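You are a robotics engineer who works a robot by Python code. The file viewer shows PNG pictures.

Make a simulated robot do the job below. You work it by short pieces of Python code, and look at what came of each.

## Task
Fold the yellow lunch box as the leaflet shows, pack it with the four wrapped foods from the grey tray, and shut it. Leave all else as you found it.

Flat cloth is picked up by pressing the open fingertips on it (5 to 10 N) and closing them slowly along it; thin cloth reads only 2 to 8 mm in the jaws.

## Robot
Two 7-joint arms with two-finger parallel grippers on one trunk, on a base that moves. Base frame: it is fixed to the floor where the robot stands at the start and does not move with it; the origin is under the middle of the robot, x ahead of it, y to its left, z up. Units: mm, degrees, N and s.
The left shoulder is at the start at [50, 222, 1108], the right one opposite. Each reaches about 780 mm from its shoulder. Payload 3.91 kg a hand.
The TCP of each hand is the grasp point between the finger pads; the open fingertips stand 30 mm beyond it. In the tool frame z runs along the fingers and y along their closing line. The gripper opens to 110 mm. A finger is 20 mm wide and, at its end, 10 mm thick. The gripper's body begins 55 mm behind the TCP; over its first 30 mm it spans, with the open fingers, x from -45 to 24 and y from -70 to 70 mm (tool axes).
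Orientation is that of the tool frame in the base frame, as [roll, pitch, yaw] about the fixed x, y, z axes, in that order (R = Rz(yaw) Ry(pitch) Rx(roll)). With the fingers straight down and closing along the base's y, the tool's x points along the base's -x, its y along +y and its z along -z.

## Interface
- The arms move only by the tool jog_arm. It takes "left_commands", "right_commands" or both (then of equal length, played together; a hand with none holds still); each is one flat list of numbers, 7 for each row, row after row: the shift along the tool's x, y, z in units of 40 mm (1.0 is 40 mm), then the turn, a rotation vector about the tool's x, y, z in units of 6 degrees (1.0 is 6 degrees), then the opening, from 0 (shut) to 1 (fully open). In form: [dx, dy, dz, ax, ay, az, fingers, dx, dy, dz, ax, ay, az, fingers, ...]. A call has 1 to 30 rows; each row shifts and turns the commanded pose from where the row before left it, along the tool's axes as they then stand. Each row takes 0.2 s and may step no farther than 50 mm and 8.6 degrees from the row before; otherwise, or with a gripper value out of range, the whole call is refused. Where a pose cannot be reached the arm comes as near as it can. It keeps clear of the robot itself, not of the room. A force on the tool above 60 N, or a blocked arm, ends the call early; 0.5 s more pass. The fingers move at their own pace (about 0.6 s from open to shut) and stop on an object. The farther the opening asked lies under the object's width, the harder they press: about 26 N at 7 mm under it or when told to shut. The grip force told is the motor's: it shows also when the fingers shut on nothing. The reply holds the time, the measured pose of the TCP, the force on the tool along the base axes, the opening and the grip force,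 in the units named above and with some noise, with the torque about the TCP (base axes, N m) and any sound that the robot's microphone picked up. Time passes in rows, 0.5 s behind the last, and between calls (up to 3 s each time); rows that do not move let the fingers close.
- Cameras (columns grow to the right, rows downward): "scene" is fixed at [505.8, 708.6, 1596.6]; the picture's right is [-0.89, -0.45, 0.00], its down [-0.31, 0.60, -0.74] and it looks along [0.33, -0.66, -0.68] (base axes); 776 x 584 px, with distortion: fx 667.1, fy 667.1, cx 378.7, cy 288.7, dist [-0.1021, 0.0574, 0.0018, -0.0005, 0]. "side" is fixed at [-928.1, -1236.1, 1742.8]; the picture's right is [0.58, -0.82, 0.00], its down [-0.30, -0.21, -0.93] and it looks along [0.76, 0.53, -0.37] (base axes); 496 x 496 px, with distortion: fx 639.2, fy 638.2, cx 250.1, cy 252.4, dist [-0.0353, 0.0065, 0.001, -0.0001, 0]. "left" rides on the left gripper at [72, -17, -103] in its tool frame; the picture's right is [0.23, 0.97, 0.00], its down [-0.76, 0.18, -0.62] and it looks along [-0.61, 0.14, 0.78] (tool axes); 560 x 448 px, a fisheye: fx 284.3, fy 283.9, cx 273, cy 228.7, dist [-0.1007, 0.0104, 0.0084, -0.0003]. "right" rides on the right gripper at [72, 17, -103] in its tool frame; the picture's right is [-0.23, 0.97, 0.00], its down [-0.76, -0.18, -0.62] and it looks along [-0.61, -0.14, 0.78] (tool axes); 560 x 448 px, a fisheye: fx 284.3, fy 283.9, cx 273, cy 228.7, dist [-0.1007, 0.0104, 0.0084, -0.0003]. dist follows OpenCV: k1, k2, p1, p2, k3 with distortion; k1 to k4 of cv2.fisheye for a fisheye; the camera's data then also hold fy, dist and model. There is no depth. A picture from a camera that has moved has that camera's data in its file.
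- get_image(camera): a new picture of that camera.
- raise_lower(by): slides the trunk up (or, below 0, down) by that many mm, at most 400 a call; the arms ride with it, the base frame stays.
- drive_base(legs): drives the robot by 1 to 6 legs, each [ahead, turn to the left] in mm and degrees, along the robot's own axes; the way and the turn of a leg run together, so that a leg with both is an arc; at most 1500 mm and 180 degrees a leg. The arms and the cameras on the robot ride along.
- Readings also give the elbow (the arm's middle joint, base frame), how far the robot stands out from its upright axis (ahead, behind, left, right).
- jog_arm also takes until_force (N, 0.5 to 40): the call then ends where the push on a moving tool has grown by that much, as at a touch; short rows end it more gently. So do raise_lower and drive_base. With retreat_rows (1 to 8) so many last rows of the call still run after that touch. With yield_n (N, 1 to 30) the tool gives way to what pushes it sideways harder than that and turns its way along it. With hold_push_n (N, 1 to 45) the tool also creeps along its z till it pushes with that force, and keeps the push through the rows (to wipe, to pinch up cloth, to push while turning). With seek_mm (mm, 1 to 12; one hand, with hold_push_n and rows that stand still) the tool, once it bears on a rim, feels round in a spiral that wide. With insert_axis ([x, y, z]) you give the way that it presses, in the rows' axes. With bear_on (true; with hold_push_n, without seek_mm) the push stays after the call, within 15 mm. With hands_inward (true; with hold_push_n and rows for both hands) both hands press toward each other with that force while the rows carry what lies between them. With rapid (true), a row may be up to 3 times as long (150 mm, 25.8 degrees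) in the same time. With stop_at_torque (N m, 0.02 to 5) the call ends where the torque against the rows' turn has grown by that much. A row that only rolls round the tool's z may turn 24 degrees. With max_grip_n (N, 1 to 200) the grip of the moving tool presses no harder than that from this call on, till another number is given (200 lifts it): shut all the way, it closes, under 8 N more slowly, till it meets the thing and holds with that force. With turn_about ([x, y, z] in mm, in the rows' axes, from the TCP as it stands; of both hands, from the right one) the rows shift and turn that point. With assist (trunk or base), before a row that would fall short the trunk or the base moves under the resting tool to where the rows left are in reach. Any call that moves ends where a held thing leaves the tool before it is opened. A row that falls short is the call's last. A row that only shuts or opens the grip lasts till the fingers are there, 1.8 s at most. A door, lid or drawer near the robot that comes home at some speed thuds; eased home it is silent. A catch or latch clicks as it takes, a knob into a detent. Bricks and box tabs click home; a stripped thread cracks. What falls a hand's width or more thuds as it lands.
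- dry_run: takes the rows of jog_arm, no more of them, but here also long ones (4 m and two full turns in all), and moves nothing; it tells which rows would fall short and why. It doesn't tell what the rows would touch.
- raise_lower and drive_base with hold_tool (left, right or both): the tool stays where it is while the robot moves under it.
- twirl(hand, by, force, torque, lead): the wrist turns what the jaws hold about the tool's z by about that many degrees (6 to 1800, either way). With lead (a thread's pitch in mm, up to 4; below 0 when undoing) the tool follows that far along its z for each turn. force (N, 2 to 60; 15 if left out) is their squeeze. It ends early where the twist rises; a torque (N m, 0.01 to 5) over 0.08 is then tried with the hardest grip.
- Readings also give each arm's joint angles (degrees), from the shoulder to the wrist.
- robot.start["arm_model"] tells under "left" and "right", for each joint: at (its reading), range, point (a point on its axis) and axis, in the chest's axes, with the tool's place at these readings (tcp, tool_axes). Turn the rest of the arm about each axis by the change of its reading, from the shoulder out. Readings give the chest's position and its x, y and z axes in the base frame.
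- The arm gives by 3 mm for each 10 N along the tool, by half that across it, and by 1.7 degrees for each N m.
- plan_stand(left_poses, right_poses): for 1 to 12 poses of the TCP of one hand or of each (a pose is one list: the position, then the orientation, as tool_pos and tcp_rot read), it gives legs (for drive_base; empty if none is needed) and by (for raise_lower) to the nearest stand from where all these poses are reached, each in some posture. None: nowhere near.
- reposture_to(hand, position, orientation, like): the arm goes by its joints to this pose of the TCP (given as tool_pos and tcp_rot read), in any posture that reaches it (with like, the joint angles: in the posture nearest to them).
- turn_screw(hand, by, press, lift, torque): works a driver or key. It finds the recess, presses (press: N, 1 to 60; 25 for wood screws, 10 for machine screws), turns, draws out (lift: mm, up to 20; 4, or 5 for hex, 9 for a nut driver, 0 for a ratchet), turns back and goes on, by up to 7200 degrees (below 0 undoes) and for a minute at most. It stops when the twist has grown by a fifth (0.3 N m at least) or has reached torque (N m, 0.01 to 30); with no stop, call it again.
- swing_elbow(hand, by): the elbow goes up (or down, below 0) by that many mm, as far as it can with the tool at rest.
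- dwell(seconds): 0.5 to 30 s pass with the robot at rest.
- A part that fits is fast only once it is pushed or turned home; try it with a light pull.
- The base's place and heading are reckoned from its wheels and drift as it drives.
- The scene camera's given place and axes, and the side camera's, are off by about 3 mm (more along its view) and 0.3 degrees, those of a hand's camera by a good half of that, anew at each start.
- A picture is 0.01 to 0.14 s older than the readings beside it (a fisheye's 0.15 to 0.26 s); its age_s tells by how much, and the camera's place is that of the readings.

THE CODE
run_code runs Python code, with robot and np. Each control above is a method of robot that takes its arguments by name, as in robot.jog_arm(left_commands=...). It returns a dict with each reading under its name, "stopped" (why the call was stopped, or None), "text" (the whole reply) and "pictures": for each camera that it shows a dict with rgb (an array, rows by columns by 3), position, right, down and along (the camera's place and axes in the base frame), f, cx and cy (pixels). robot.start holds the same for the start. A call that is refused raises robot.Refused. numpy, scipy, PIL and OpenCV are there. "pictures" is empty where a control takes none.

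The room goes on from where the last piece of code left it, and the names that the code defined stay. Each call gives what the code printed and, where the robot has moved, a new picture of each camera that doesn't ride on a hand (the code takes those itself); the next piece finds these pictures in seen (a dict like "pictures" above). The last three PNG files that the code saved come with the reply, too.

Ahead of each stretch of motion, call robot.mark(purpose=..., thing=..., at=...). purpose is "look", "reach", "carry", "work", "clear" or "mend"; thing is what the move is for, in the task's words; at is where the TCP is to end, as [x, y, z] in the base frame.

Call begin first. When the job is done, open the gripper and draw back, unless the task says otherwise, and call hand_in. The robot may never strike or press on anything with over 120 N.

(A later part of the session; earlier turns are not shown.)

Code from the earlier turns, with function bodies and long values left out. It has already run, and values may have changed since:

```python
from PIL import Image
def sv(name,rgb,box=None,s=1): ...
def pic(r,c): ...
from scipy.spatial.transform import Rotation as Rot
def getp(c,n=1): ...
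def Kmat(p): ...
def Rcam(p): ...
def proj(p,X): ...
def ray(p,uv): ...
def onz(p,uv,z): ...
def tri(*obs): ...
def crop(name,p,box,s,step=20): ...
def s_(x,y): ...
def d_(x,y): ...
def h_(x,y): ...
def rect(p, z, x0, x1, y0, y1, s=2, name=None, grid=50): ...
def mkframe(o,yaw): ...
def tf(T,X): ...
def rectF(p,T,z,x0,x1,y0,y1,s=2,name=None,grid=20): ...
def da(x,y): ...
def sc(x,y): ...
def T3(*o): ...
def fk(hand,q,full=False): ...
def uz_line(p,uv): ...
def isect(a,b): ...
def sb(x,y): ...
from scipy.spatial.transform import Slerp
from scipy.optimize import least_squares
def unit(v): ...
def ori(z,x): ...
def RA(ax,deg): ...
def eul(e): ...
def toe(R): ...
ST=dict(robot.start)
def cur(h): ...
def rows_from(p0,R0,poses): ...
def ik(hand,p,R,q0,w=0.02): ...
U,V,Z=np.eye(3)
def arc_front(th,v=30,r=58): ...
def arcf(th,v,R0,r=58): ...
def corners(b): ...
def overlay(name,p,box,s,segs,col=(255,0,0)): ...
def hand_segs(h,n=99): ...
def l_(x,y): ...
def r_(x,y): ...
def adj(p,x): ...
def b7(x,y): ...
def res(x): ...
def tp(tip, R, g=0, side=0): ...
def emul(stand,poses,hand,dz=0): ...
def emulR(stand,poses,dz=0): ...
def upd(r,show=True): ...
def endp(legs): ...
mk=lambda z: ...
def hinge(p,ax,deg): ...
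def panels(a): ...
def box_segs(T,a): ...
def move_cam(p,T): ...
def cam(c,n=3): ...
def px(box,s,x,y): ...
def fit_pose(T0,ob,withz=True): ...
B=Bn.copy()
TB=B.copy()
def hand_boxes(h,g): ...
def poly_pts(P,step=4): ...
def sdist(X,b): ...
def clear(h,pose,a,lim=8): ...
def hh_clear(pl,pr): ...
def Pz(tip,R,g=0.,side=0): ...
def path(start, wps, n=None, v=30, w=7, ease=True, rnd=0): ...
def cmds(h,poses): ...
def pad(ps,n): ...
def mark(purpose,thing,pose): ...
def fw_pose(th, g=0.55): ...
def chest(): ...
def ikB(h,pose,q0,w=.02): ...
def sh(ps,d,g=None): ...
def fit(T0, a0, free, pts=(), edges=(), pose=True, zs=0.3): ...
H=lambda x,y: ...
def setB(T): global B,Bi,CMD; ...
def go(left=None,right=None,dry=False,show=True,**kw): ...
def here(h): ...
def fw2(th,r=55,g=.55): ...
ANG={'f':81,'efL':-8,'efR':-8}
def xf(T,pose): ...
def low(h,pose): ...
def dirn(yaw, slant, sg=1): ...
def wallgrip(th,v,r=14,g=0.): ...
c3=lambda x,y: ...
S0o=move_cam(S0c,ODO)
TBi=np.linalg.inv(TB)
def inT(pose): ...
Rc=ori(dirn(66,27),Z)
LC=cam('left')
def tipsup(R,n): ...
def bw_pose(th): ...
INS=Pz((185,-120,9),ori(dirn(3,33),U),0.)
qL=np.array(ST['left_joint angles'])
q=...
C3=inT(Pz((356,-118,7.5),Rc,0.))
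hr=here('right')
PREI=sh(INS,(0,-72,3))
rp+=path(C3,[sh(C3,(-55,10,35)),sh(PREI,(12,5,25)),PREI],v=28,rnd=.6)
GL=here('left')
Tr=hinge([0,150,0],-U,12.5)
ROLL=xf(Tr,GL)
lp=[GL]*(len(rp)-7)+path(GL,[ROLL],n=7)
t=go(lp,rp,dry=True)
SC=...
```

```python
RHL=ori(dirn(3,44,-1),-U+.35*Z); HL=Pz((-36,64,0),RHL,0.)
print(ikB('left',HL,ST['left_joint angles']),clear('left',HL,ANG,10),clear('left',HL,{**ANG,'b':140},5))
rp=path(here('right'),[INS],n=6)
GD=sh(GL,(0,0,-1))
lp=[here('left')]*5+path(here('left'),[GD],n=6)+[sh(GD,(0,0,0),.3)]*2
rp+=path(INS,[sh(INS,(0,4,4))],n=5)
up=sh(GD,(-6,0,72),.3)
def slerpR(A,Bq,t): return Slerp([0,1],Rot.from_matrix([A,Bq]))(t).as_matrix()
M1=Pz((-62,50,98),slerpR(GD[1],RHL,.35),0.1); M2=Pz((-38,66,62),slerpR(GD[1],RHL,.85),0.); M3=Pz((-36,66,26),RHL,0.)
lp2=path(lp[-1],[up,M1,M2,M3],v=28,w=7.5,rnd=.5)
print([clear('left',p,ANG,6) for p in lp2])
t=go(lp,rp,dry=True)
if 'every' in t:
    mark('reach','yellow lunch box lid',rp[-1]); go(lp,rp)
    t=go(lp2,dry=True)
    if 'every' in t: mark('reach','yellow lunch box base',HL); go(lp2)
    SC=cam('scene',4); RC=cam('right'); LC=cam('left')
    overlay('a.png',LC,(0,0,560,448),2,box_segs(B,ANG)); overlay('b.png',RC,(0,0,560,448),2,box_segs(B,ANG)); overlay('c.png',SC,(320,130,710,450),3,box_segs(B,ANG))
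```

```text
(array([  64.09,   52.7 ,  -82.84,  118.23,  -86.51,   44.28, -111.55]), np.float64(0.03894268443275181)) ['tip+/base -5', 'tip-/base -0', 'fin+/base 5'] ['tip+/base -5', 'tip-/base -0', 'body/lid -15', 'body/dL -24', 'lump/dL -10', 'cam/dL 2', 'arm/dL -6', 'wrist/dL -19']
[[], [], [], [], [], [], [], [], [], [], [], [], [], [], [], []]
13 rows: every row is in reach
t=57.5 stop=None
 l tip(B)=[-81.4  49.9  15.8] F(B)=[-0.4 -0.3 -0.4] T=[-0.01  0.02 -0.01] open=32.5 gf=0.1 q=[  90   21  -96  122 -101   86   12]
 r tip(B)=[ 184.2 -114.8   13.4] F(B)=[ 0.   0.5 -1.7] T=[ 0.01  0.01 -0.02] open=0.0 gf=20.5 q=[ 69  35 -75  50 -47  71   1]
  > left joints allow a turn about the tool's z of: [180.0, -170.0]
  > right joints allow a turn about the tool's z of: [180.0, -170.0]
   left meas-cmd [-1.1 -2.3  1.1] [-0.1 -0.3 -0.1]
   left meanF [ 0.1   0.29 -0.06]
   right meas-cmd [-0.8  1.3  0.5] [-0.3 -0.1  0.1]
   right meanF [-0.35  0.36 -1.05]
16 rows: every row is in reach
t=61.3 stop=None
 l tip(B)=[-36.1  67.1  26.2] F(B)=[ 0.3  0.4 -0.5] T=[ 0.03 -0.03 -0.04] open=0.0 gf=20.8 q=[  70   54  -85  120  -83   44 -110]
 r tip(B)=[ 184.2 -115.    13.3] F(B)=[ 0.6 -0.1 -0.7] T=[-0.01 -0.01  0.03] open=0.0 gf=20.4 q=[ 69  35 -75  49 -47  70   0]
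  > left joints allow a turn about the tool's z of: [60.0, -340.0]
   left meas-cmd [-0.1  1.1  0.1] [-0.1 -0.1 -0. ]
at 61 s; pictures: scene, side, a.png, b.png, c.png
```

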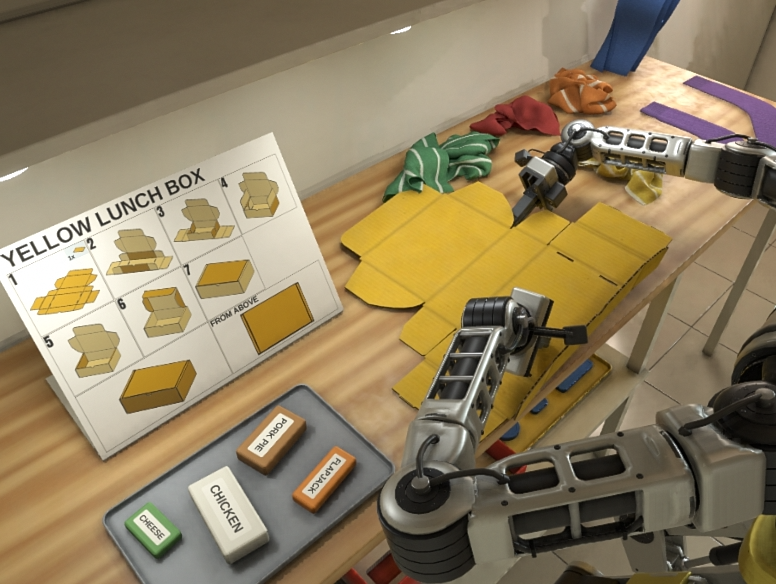

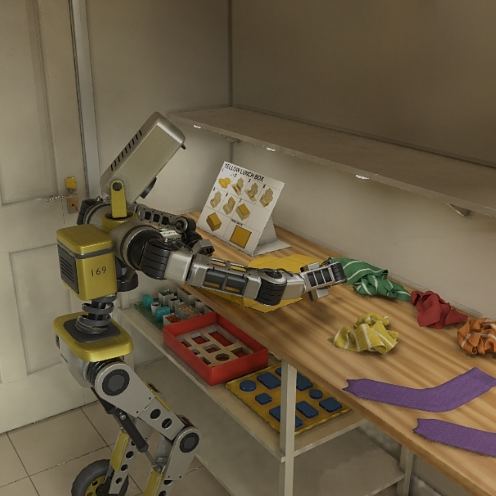

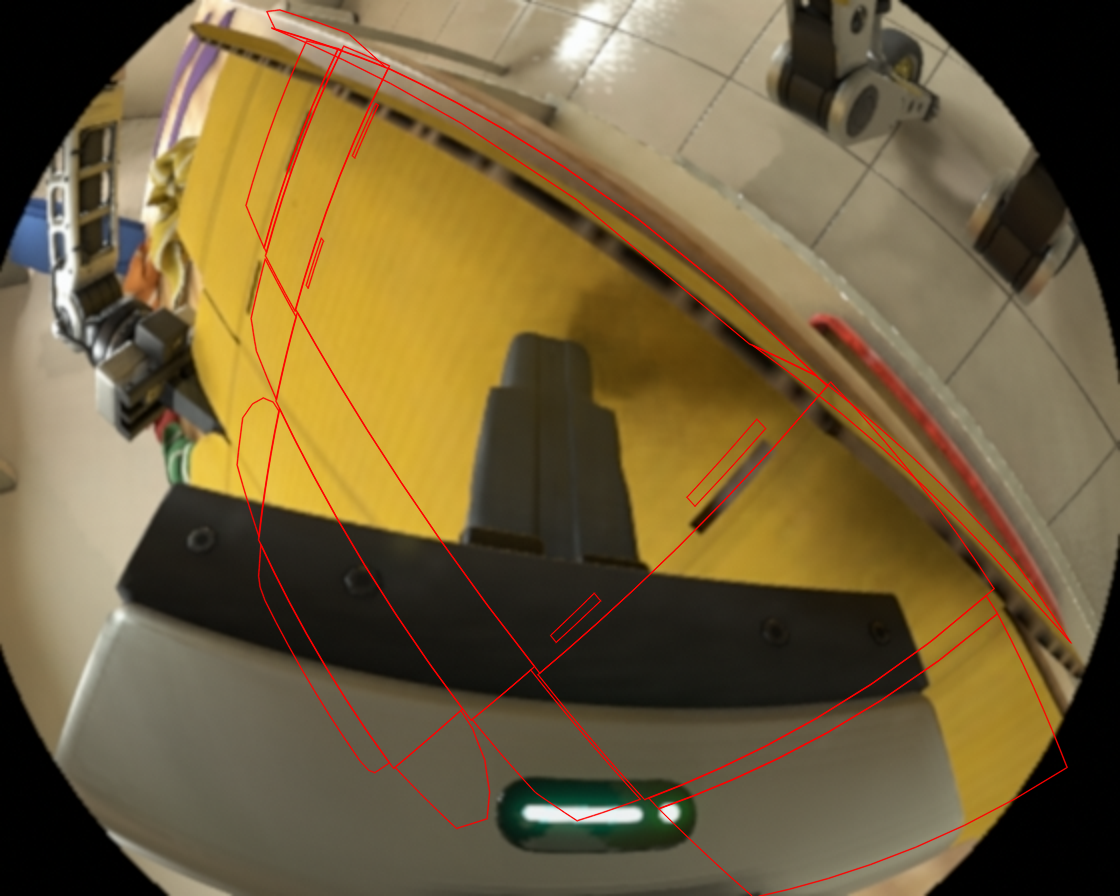

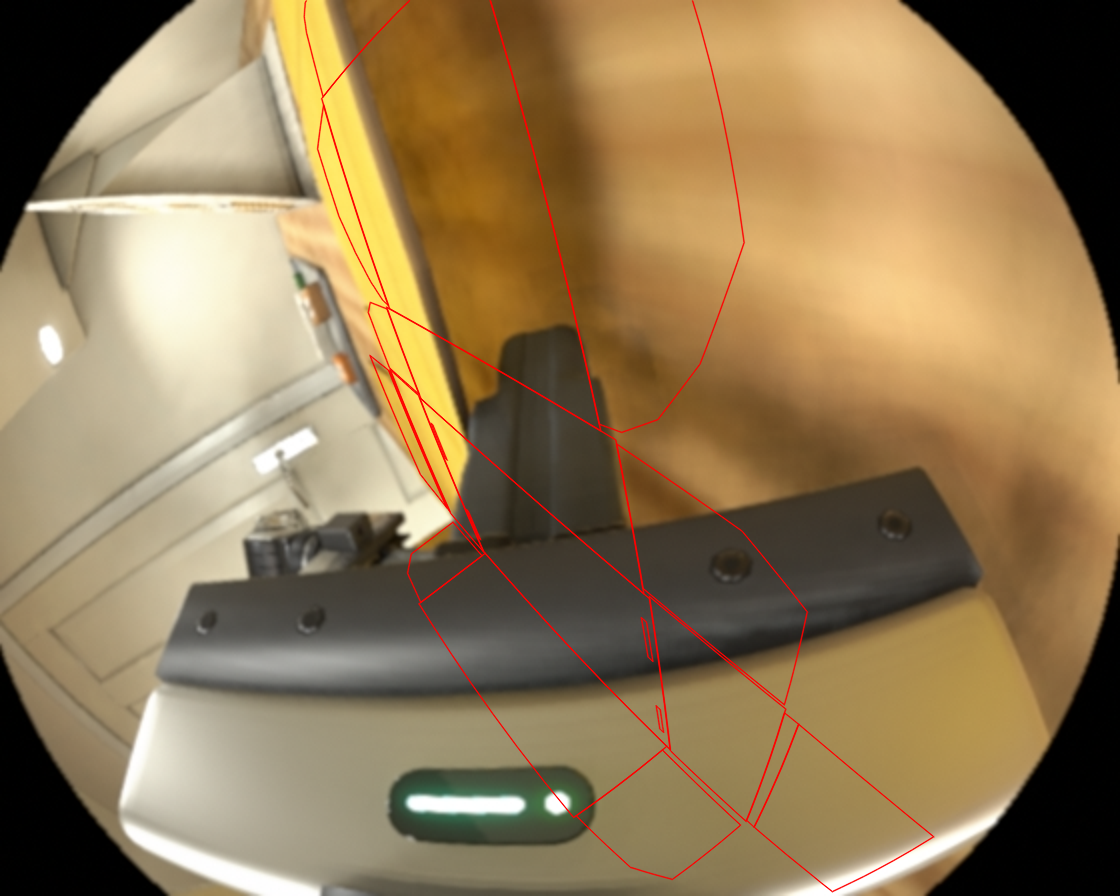

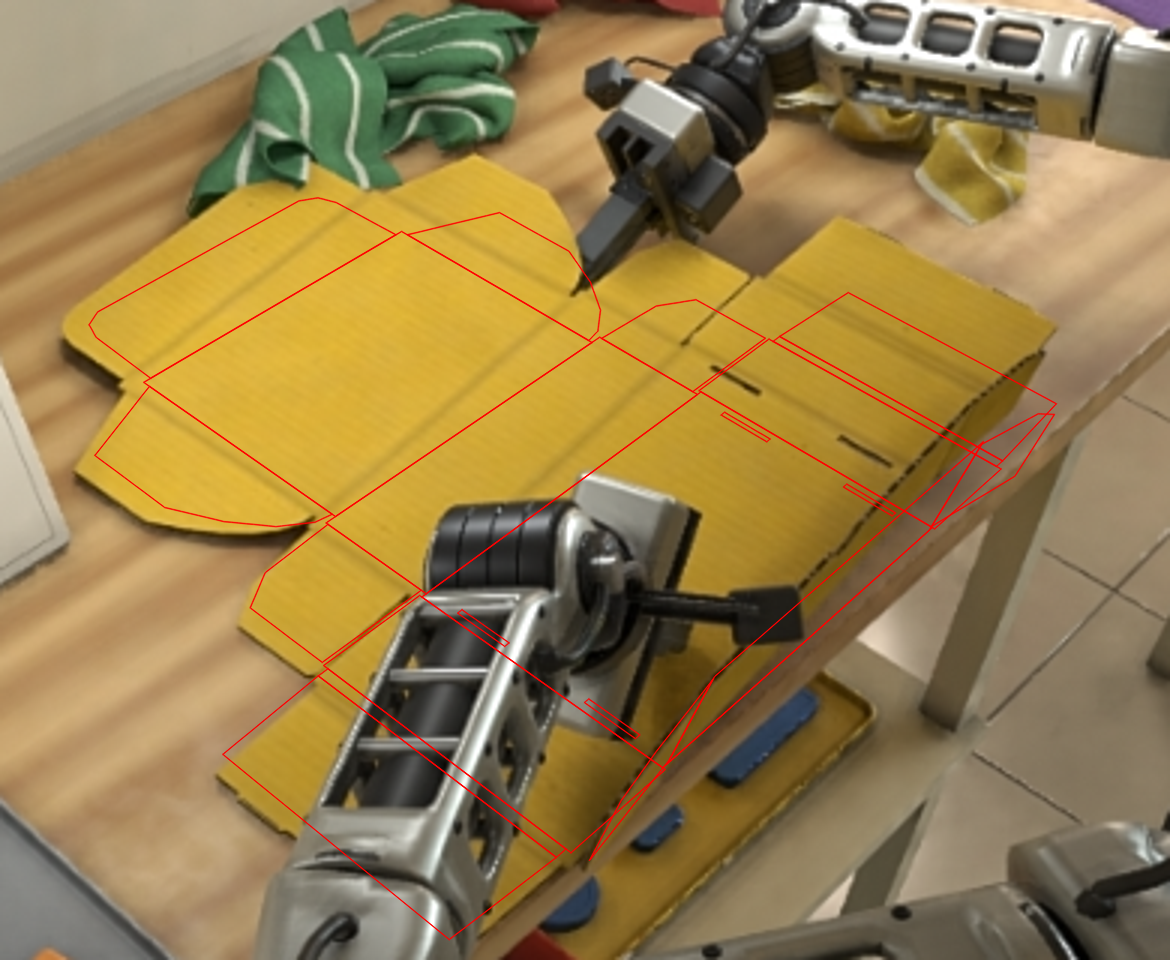

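```python
def fit6(T0,ob):
    def mk(x):
        T=np.eye(4); T[:3,:3]=Rot.from_euler('xyz',x[3:],degrees=True).as_matrix(); T[:3,3]=x[:3]; return T0@T
    s=least_squares(lambda x:np.concatenate([proj(p,tf(mk(x),X))[0]-uv for p,X,uv in ob]),np.zeros(6),loss='soft_l1'); print(s.x,np.sqrt(np.mean(s.fun**2))); return mk(s.x),s.x
T6,x6=fit6(B,[(SC,(42,-117,0),c3(736,380)),(SC,(-42,-117,0),c3(865,451)),(SC,(81,-121.5,0),c3(682,345)),(SC,(81,121.5,0),c3(408,594)),(LC,(-42,117,0),H(732,485)),(LC,(42,-117,0),H(254,287)),(LC,(-42,-117,0),H(299,140))])
print(tf(np.linalg.inv(T6),cur('right')[0]+cur('right')[1][:,2]*30))
overlay('c.png',SC,(320,130,710,450),3,box_segs(T6,ANG))
```

```text
[ 3.09  8.77 22.7  -7.53 -0.07  2.01] 0.5477004826016891
[ 176.64 -127.68  -26.53]
at 61 s; pictures: c.png
```

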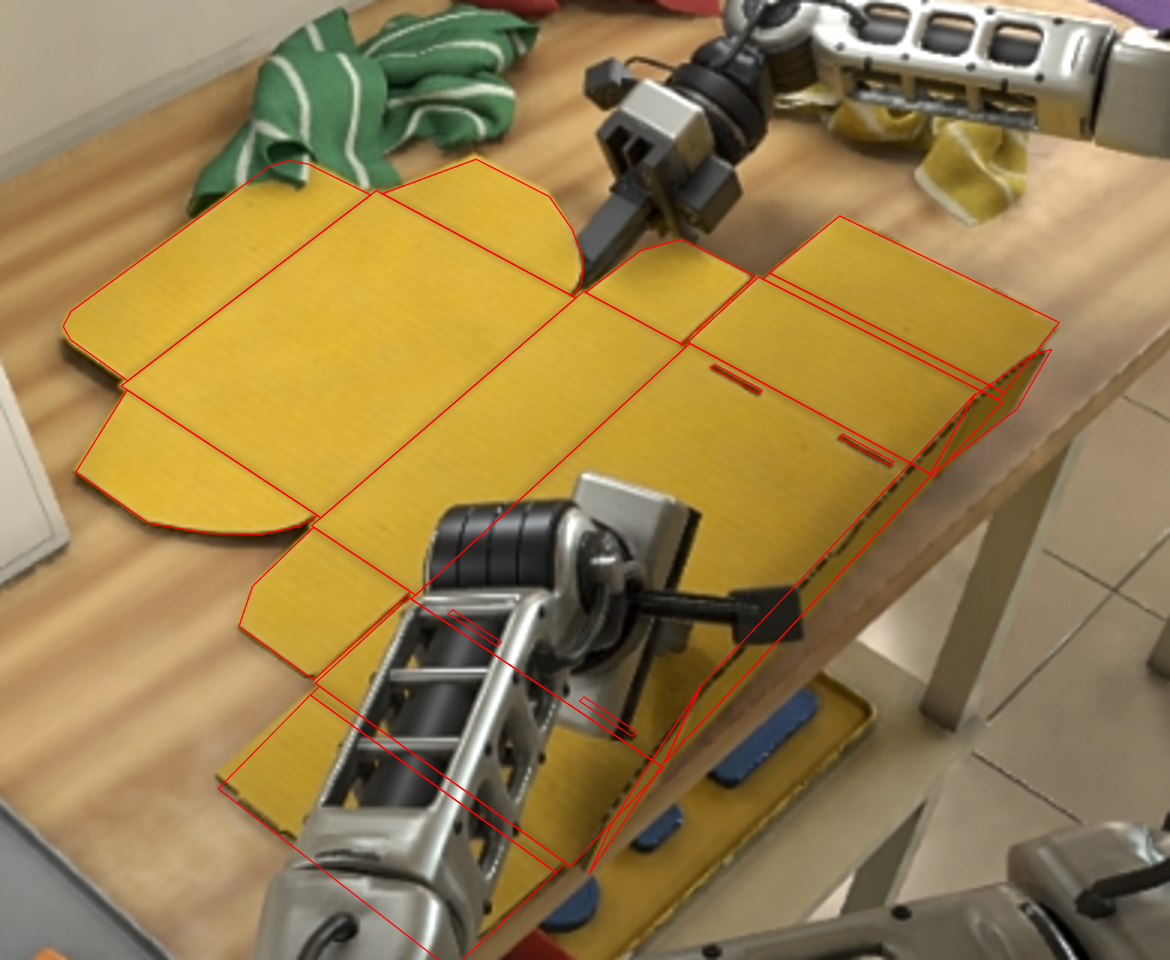

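```python
setB(B@mkframe([3,7.5,0],2.0))
HL=Pz((-34,60,-3),RHL,0.)
lp=path(here('left'),[sh(HL,(0,0,12)),HL],n=7)
rp=path(here('right'),[Pz((183,-119,15),INS[1],0.)],n=7)
rp+=[bw_pose(t) for t in (18,25,33,41,49,55,58,58)]
t=go(lp,rp,dry=True)
if 'every' in t:
    mark('work','yellow lunch box back wall',rp[-1]); go(lp,rp)
    SC=cam('scene',4); RC=cam('right'); LC=cam('left'); A2={**ANG,'b':58}
    overlay('a.png',LC,(0,0,560,448),2,box_segs(B,A2)); overlay('b.png',RC,(0,0,560,448),2,box_segs(B,A2)); overlay('c.png',SC,(320,80,710,450),3,box_segs(B,A2))
```

```text
box in table frame [-22.97  97.49   0.  ] yaw 1.8
15 rows: every row is in reach
t=64.7 stop=None
 l tip(B)=[-31.   60.6   7.7] F(B)=[-0.8  8.7 21.1] T=[-0.04 -0.17  0.1 ] open=0.0 gf=20.4 q=[  67   54  -86  119  -87   41 -109]
 r tip(B)=[ 146.2 -107.8   78.2] F(B)=[ 4.2 -6.4 -4.2] T=[-0.16 -0.1  -0.03] open=0.0 gf=20.5 q=[ 75  34 -74  51 -46  83   6]
  > left joints allow a turn about the tool's z of: [60.0, -280.0]
  > right joints allow a turn about the tool's z of: [180.0, -180.0]
   left meas-cmd [ 2.6  0.9 10.5] [-0.6 -0.9  0.3]
   right meas-cmd [ 0.7 -2.9 -0.3] [-0.6 -0.3 -0.5]
at 66 s; pictures: scene, side, a.png, b.png, c.png
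```

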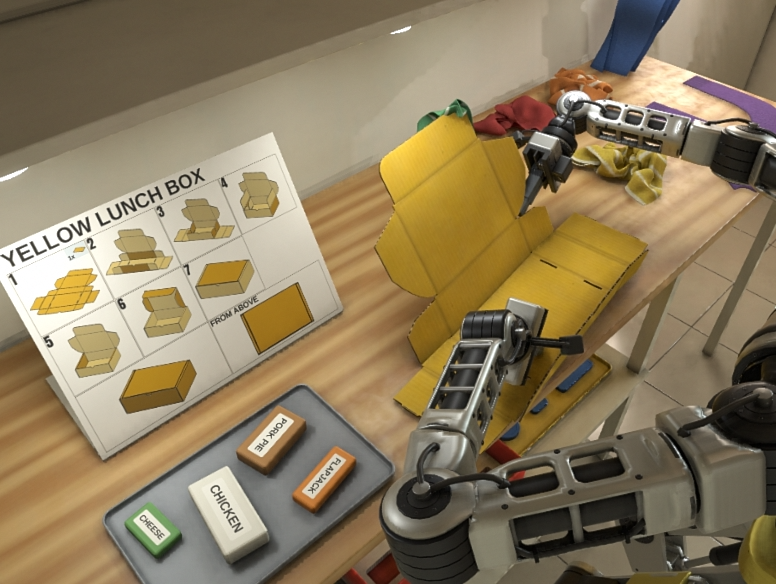

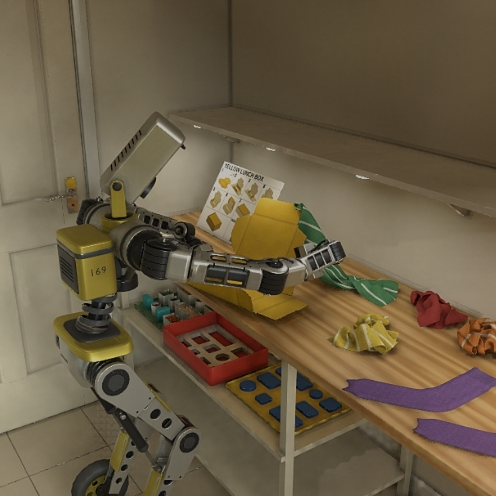

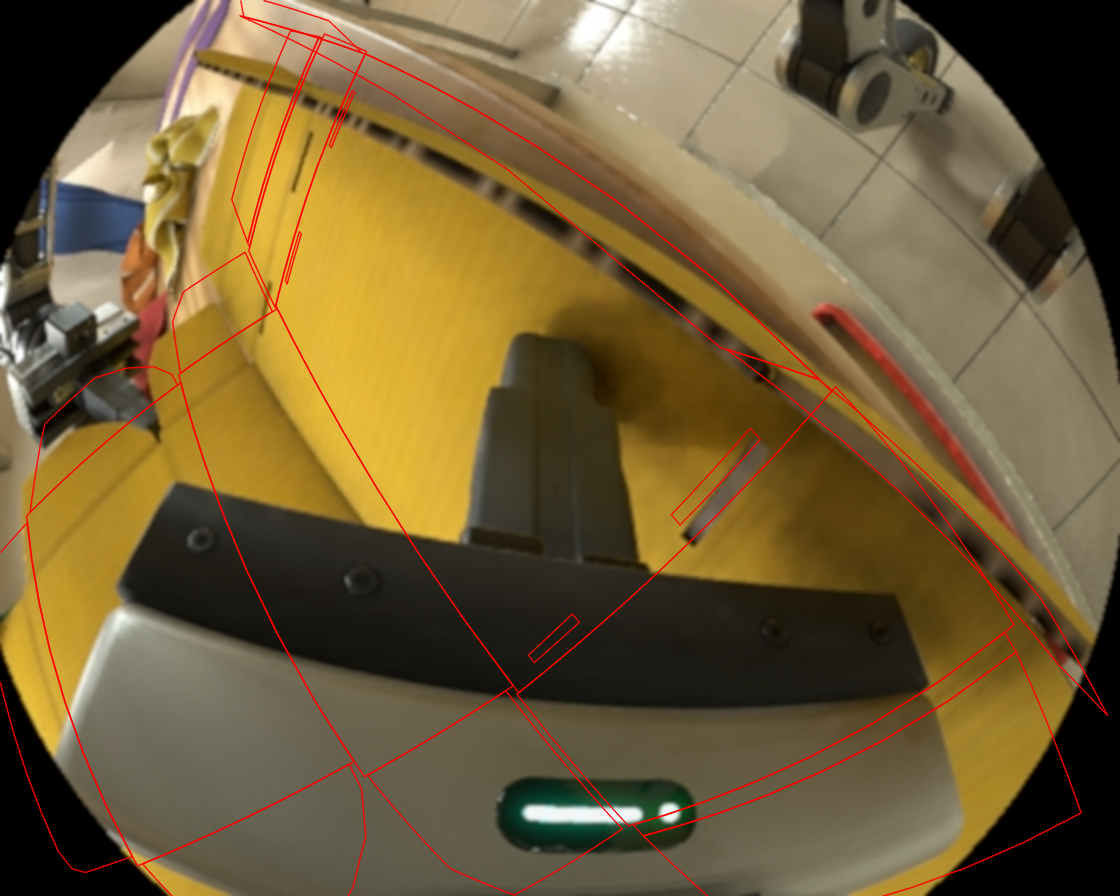

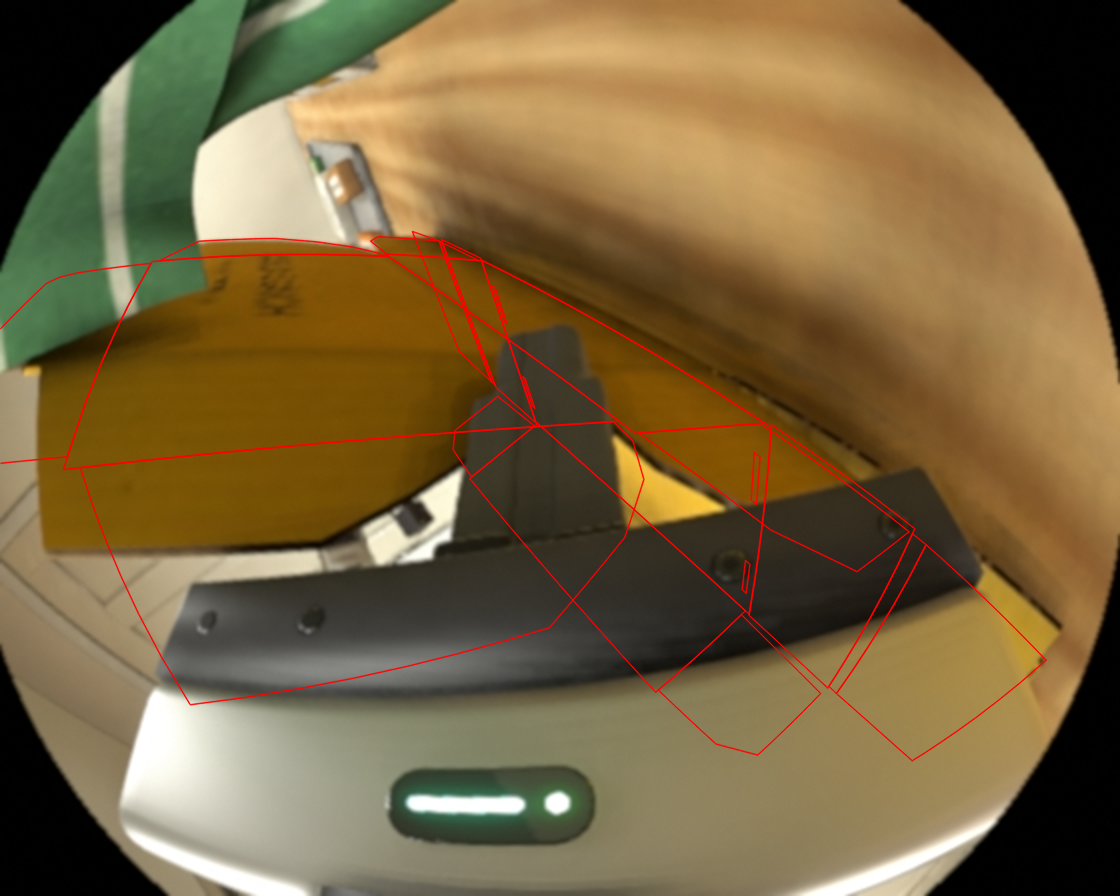

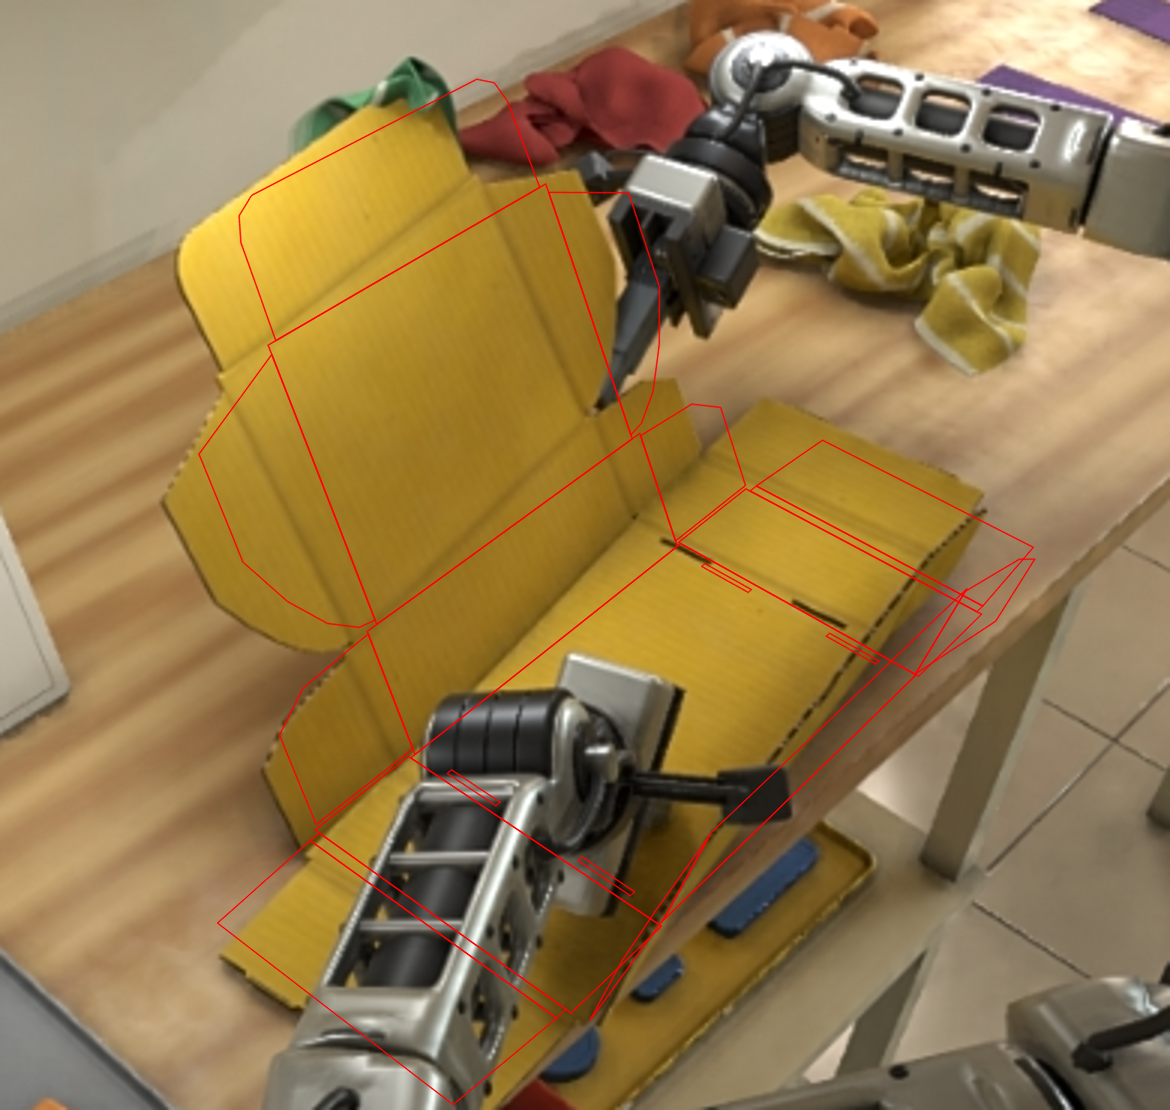

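```python
SC=cam('scene',8); DC=cam('side',8)
crop('a.png',SC,(400,85,500,160),10,10); crop('b.png',DC,(220,185,420,325),7,20)
T6,x6=fit6(B,[(SC,(42,-117,0),px((320,80),3,686,551)),(SC,(-42,-117,0),px((320,80),3,819,613)),(SC,(81,-121.5,0),px((320,80),3,636,517)),(LC,(-42,117,0),H(725,490)),(LC,(42,-117,0),H(265,307)),(LC,(-42,-117,0),H(303,162))])
```

```text
[12.75  7.72  4.76 -4.82 -0.44  5.17] 0.6238294091878444
at 66 s; pictures: a.png, b.png
```

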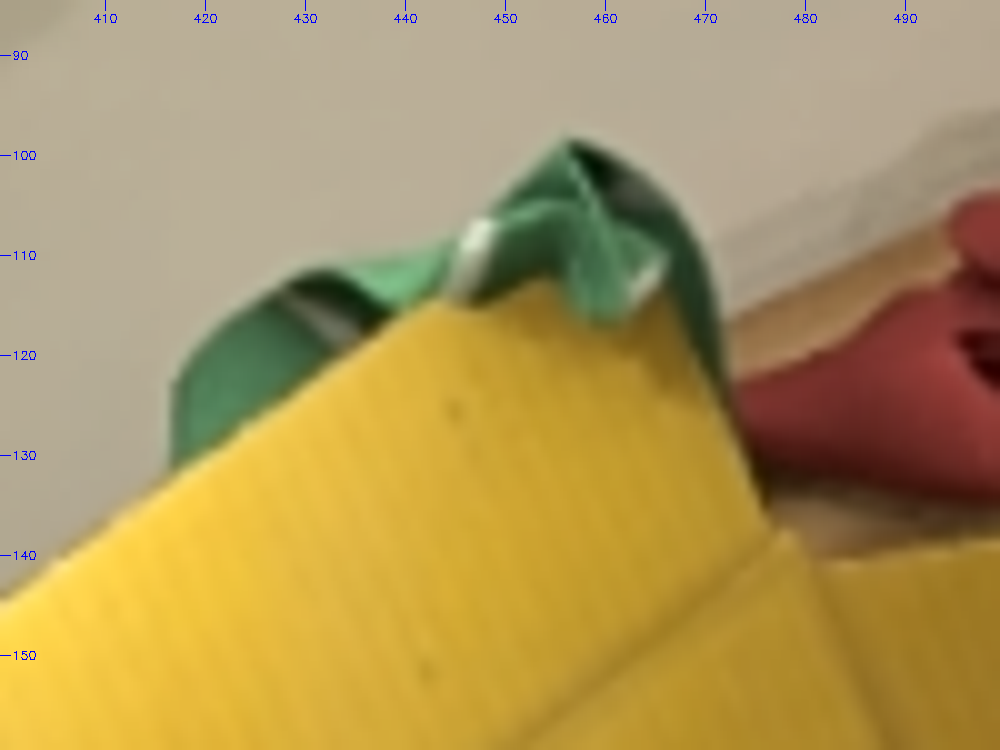

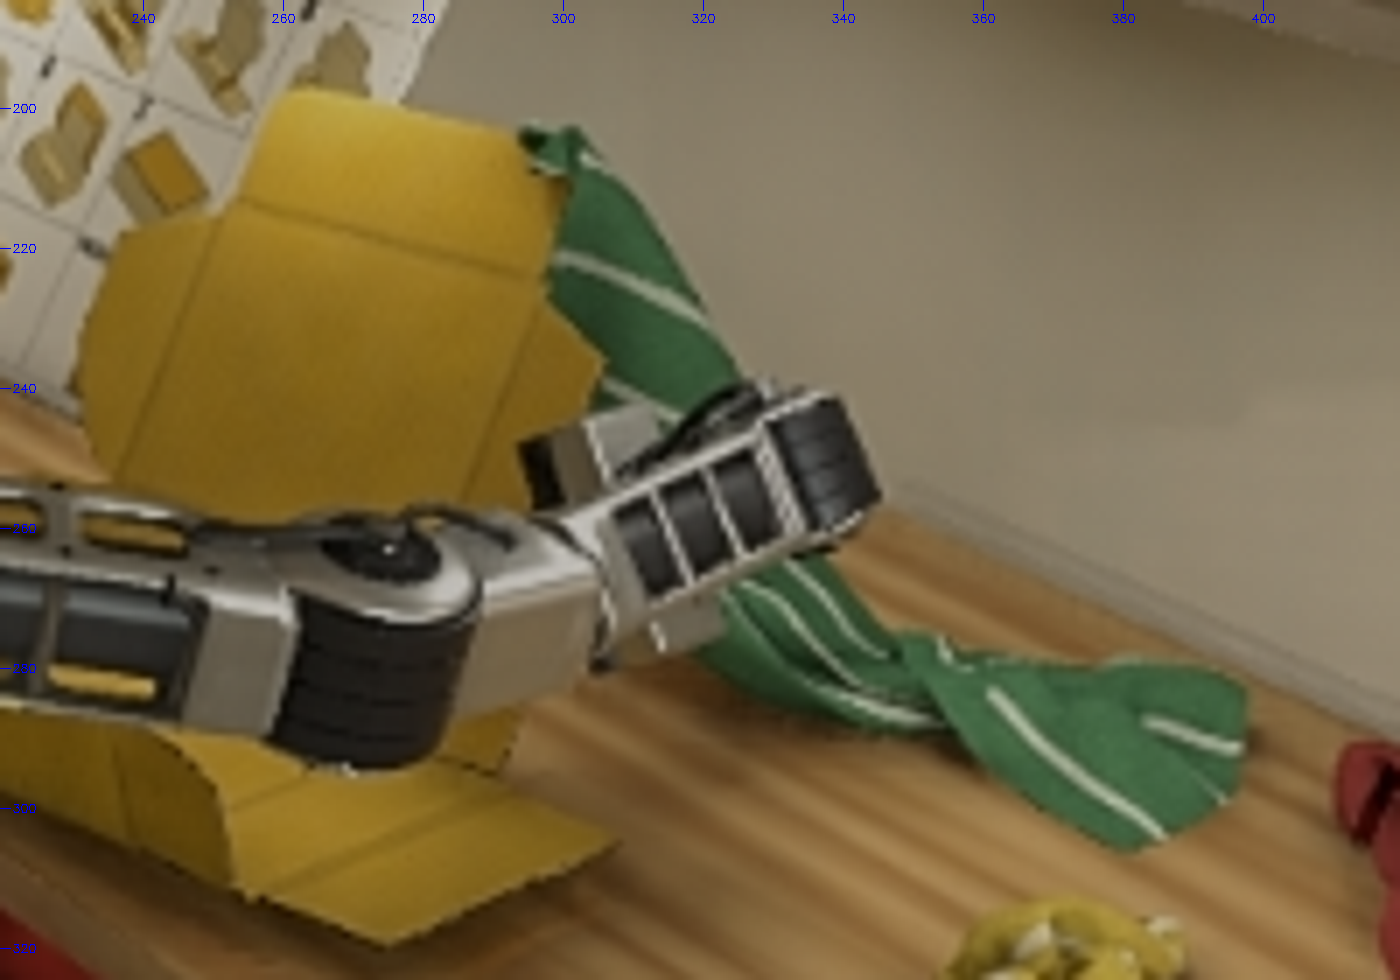

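```python
rp=[bw_pose(t) for t in (55,49,42,35,28,22,17)]+[Pz((184,-122,14),INS[1],0.)]
rp+=path(rp[-1],[Pz((184,-150,10),INS[1],0.),Pz((186,-178,12),INS[1],0.),Pz((200,-190,45),ori(dirn(18,33),U+.3*Z),0.)],v=16,rnd=.5)
t=go(None,rp,dry=True)
if 'every' in t:
    mark('mend','green cloth',rp[-1]); go(None,rp)
    SC=cam('scene',6); DC=cam('side',6); RC=cam('right')
    a1=rectF(S0o,TB,0,240,520,-330,110,2); a2=rectF(SC,TB,0,240,520,-330,110,2); Image.fromarray(np.vstack([a1,a2])).save('a.png')
    overlay('b.png',RC,(0,0,560,448),2,box_segs(B,ANG)); overlay('c.png',SC,(320,100,710,450),3,box_segs(B,ANG))
```

```text
16 rows: every row is in reach
t=69.8 stop=None
 l tip(B)=[-31.8  61.    5.9] F(B)=[ 1.9  4.8 15.1] T=[-0.05 -0.16  0.09] open=0.0 gf=20.2 q=[  67   54  -86  119  -88   41 -109]
 r tip(B)=[ 199.  -188.9   45.3] F(B)=[-0.   0.4  0.1] T=[0.01 0.03 0.03] open=0.0 gf=20.2 q=[ 70  44 -72  55 -48  64 -13]
  > right joints allow a turn about the tool's z of: [210.0, -160.0]
   right meas-cmd [-1.1  1.1  0.2] [ 0.  -0.2 -0.2]
at 70 s; pictures: scene, side, a.png, b.png, c.png
```

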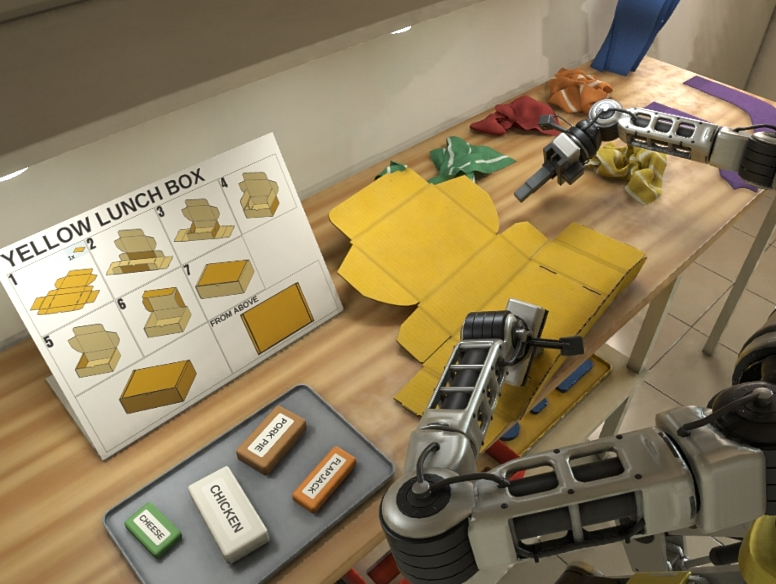

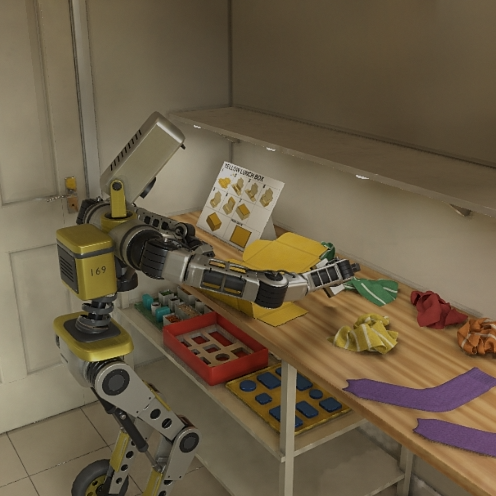

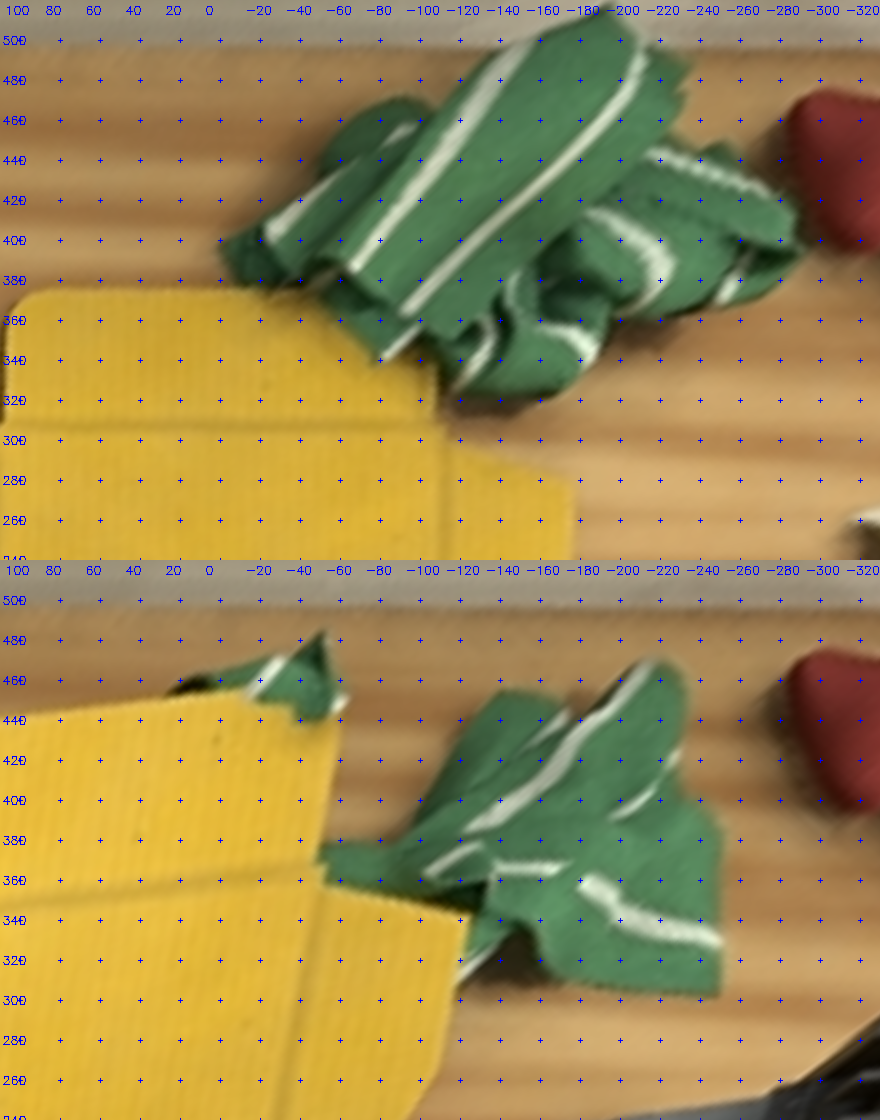

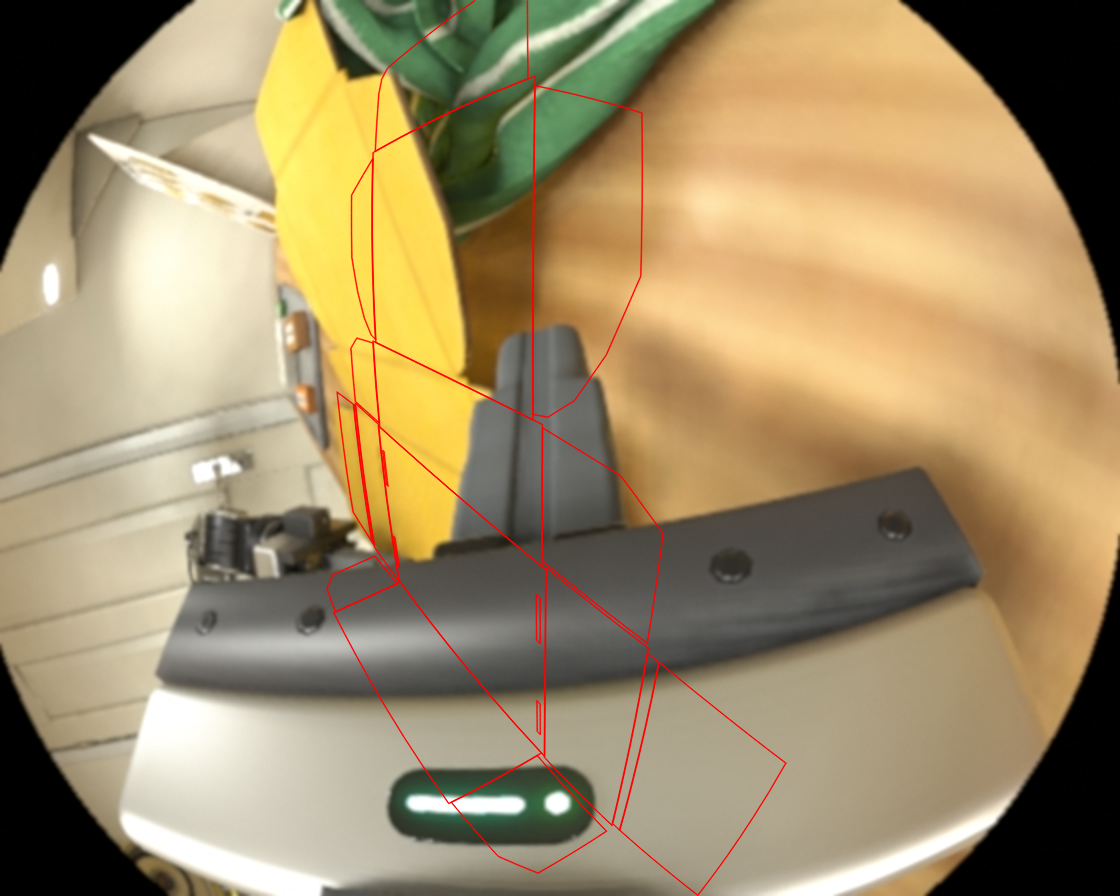

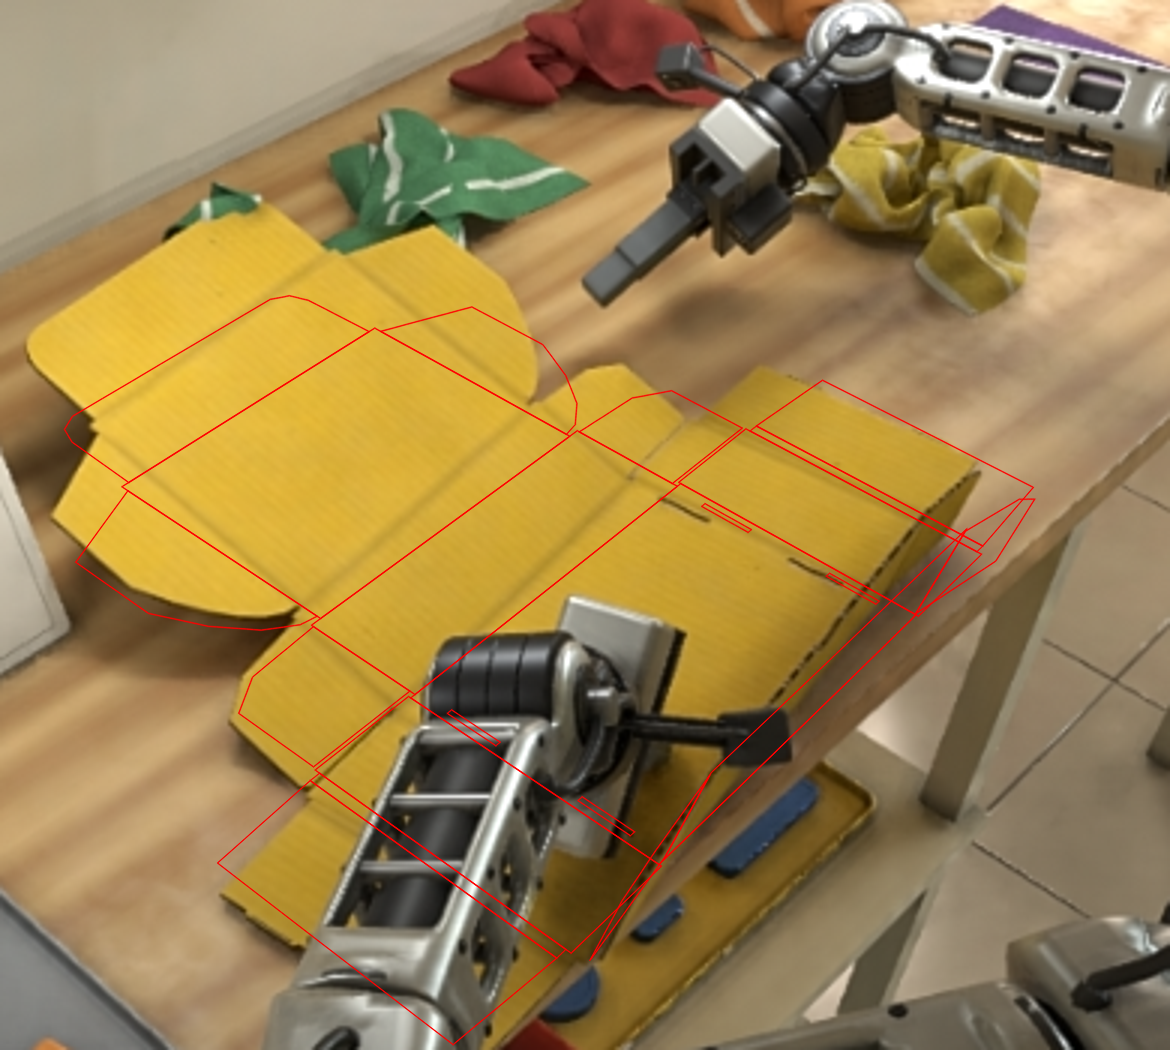

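```python
c4=lambda x,y:px((320,100),3,x,y)
A2={**ANG,'b':17,'lid':0,'t':0}
T,a=fit(B,A2,['b','lid','t'],[(SC,'slot1R',None,c4(685,510)),(SC,'slot-1R',None,c4(815,570)),(SC,None,(81,-121.5,0),c4(632,478)),(SC,'iR',2,c4(762,367)),(SC,'iL',2,c4(220,893)),(SC,'dL',5,c4(52,515)),(SC,'dR',5,c4(433,227)),(SC,'dR',0,c4(528,403)),(SC,'dL',0,c4(298,605)),(SC,'t',1,c4(95,415)),(SC,'t',3,c4(28,345)),(RC,'dR',5,H(385,76))],zs=3)
setB(T); A2=a
overlay('a.png',SC,(340,125,530,215),7,box_segs(B,a)); overlay('b.png',DC,(235,215,415,315),8,box_segs(B,a)); overlay('c.png',RC,(100,0,400,160),4,box_segs(B,a))
print(tf(TBi,tf(B,panels(a)['t'])))
```

```text
dpose [10.21  8.54  5.56  0.14] {'b': 21.3, 'lid': 0.1, 't': -12.4} rms 1.05
box in table frame [-13.03 106.35   0.  ] yaw 7.4
[[289.49  37.54  83.45]
 [262.08 249.77  83.45]
 [312.28 254.24  91.46]
 [324.68 250.8   93.35]
 [332.09 239.66  94.29]
 [354.64  65.11  94.29]
 [350.3   52.45  93.35]
 [339.18  45.97  91.46]]
at 70 s; pictures: a.png, b.png, c.png
```

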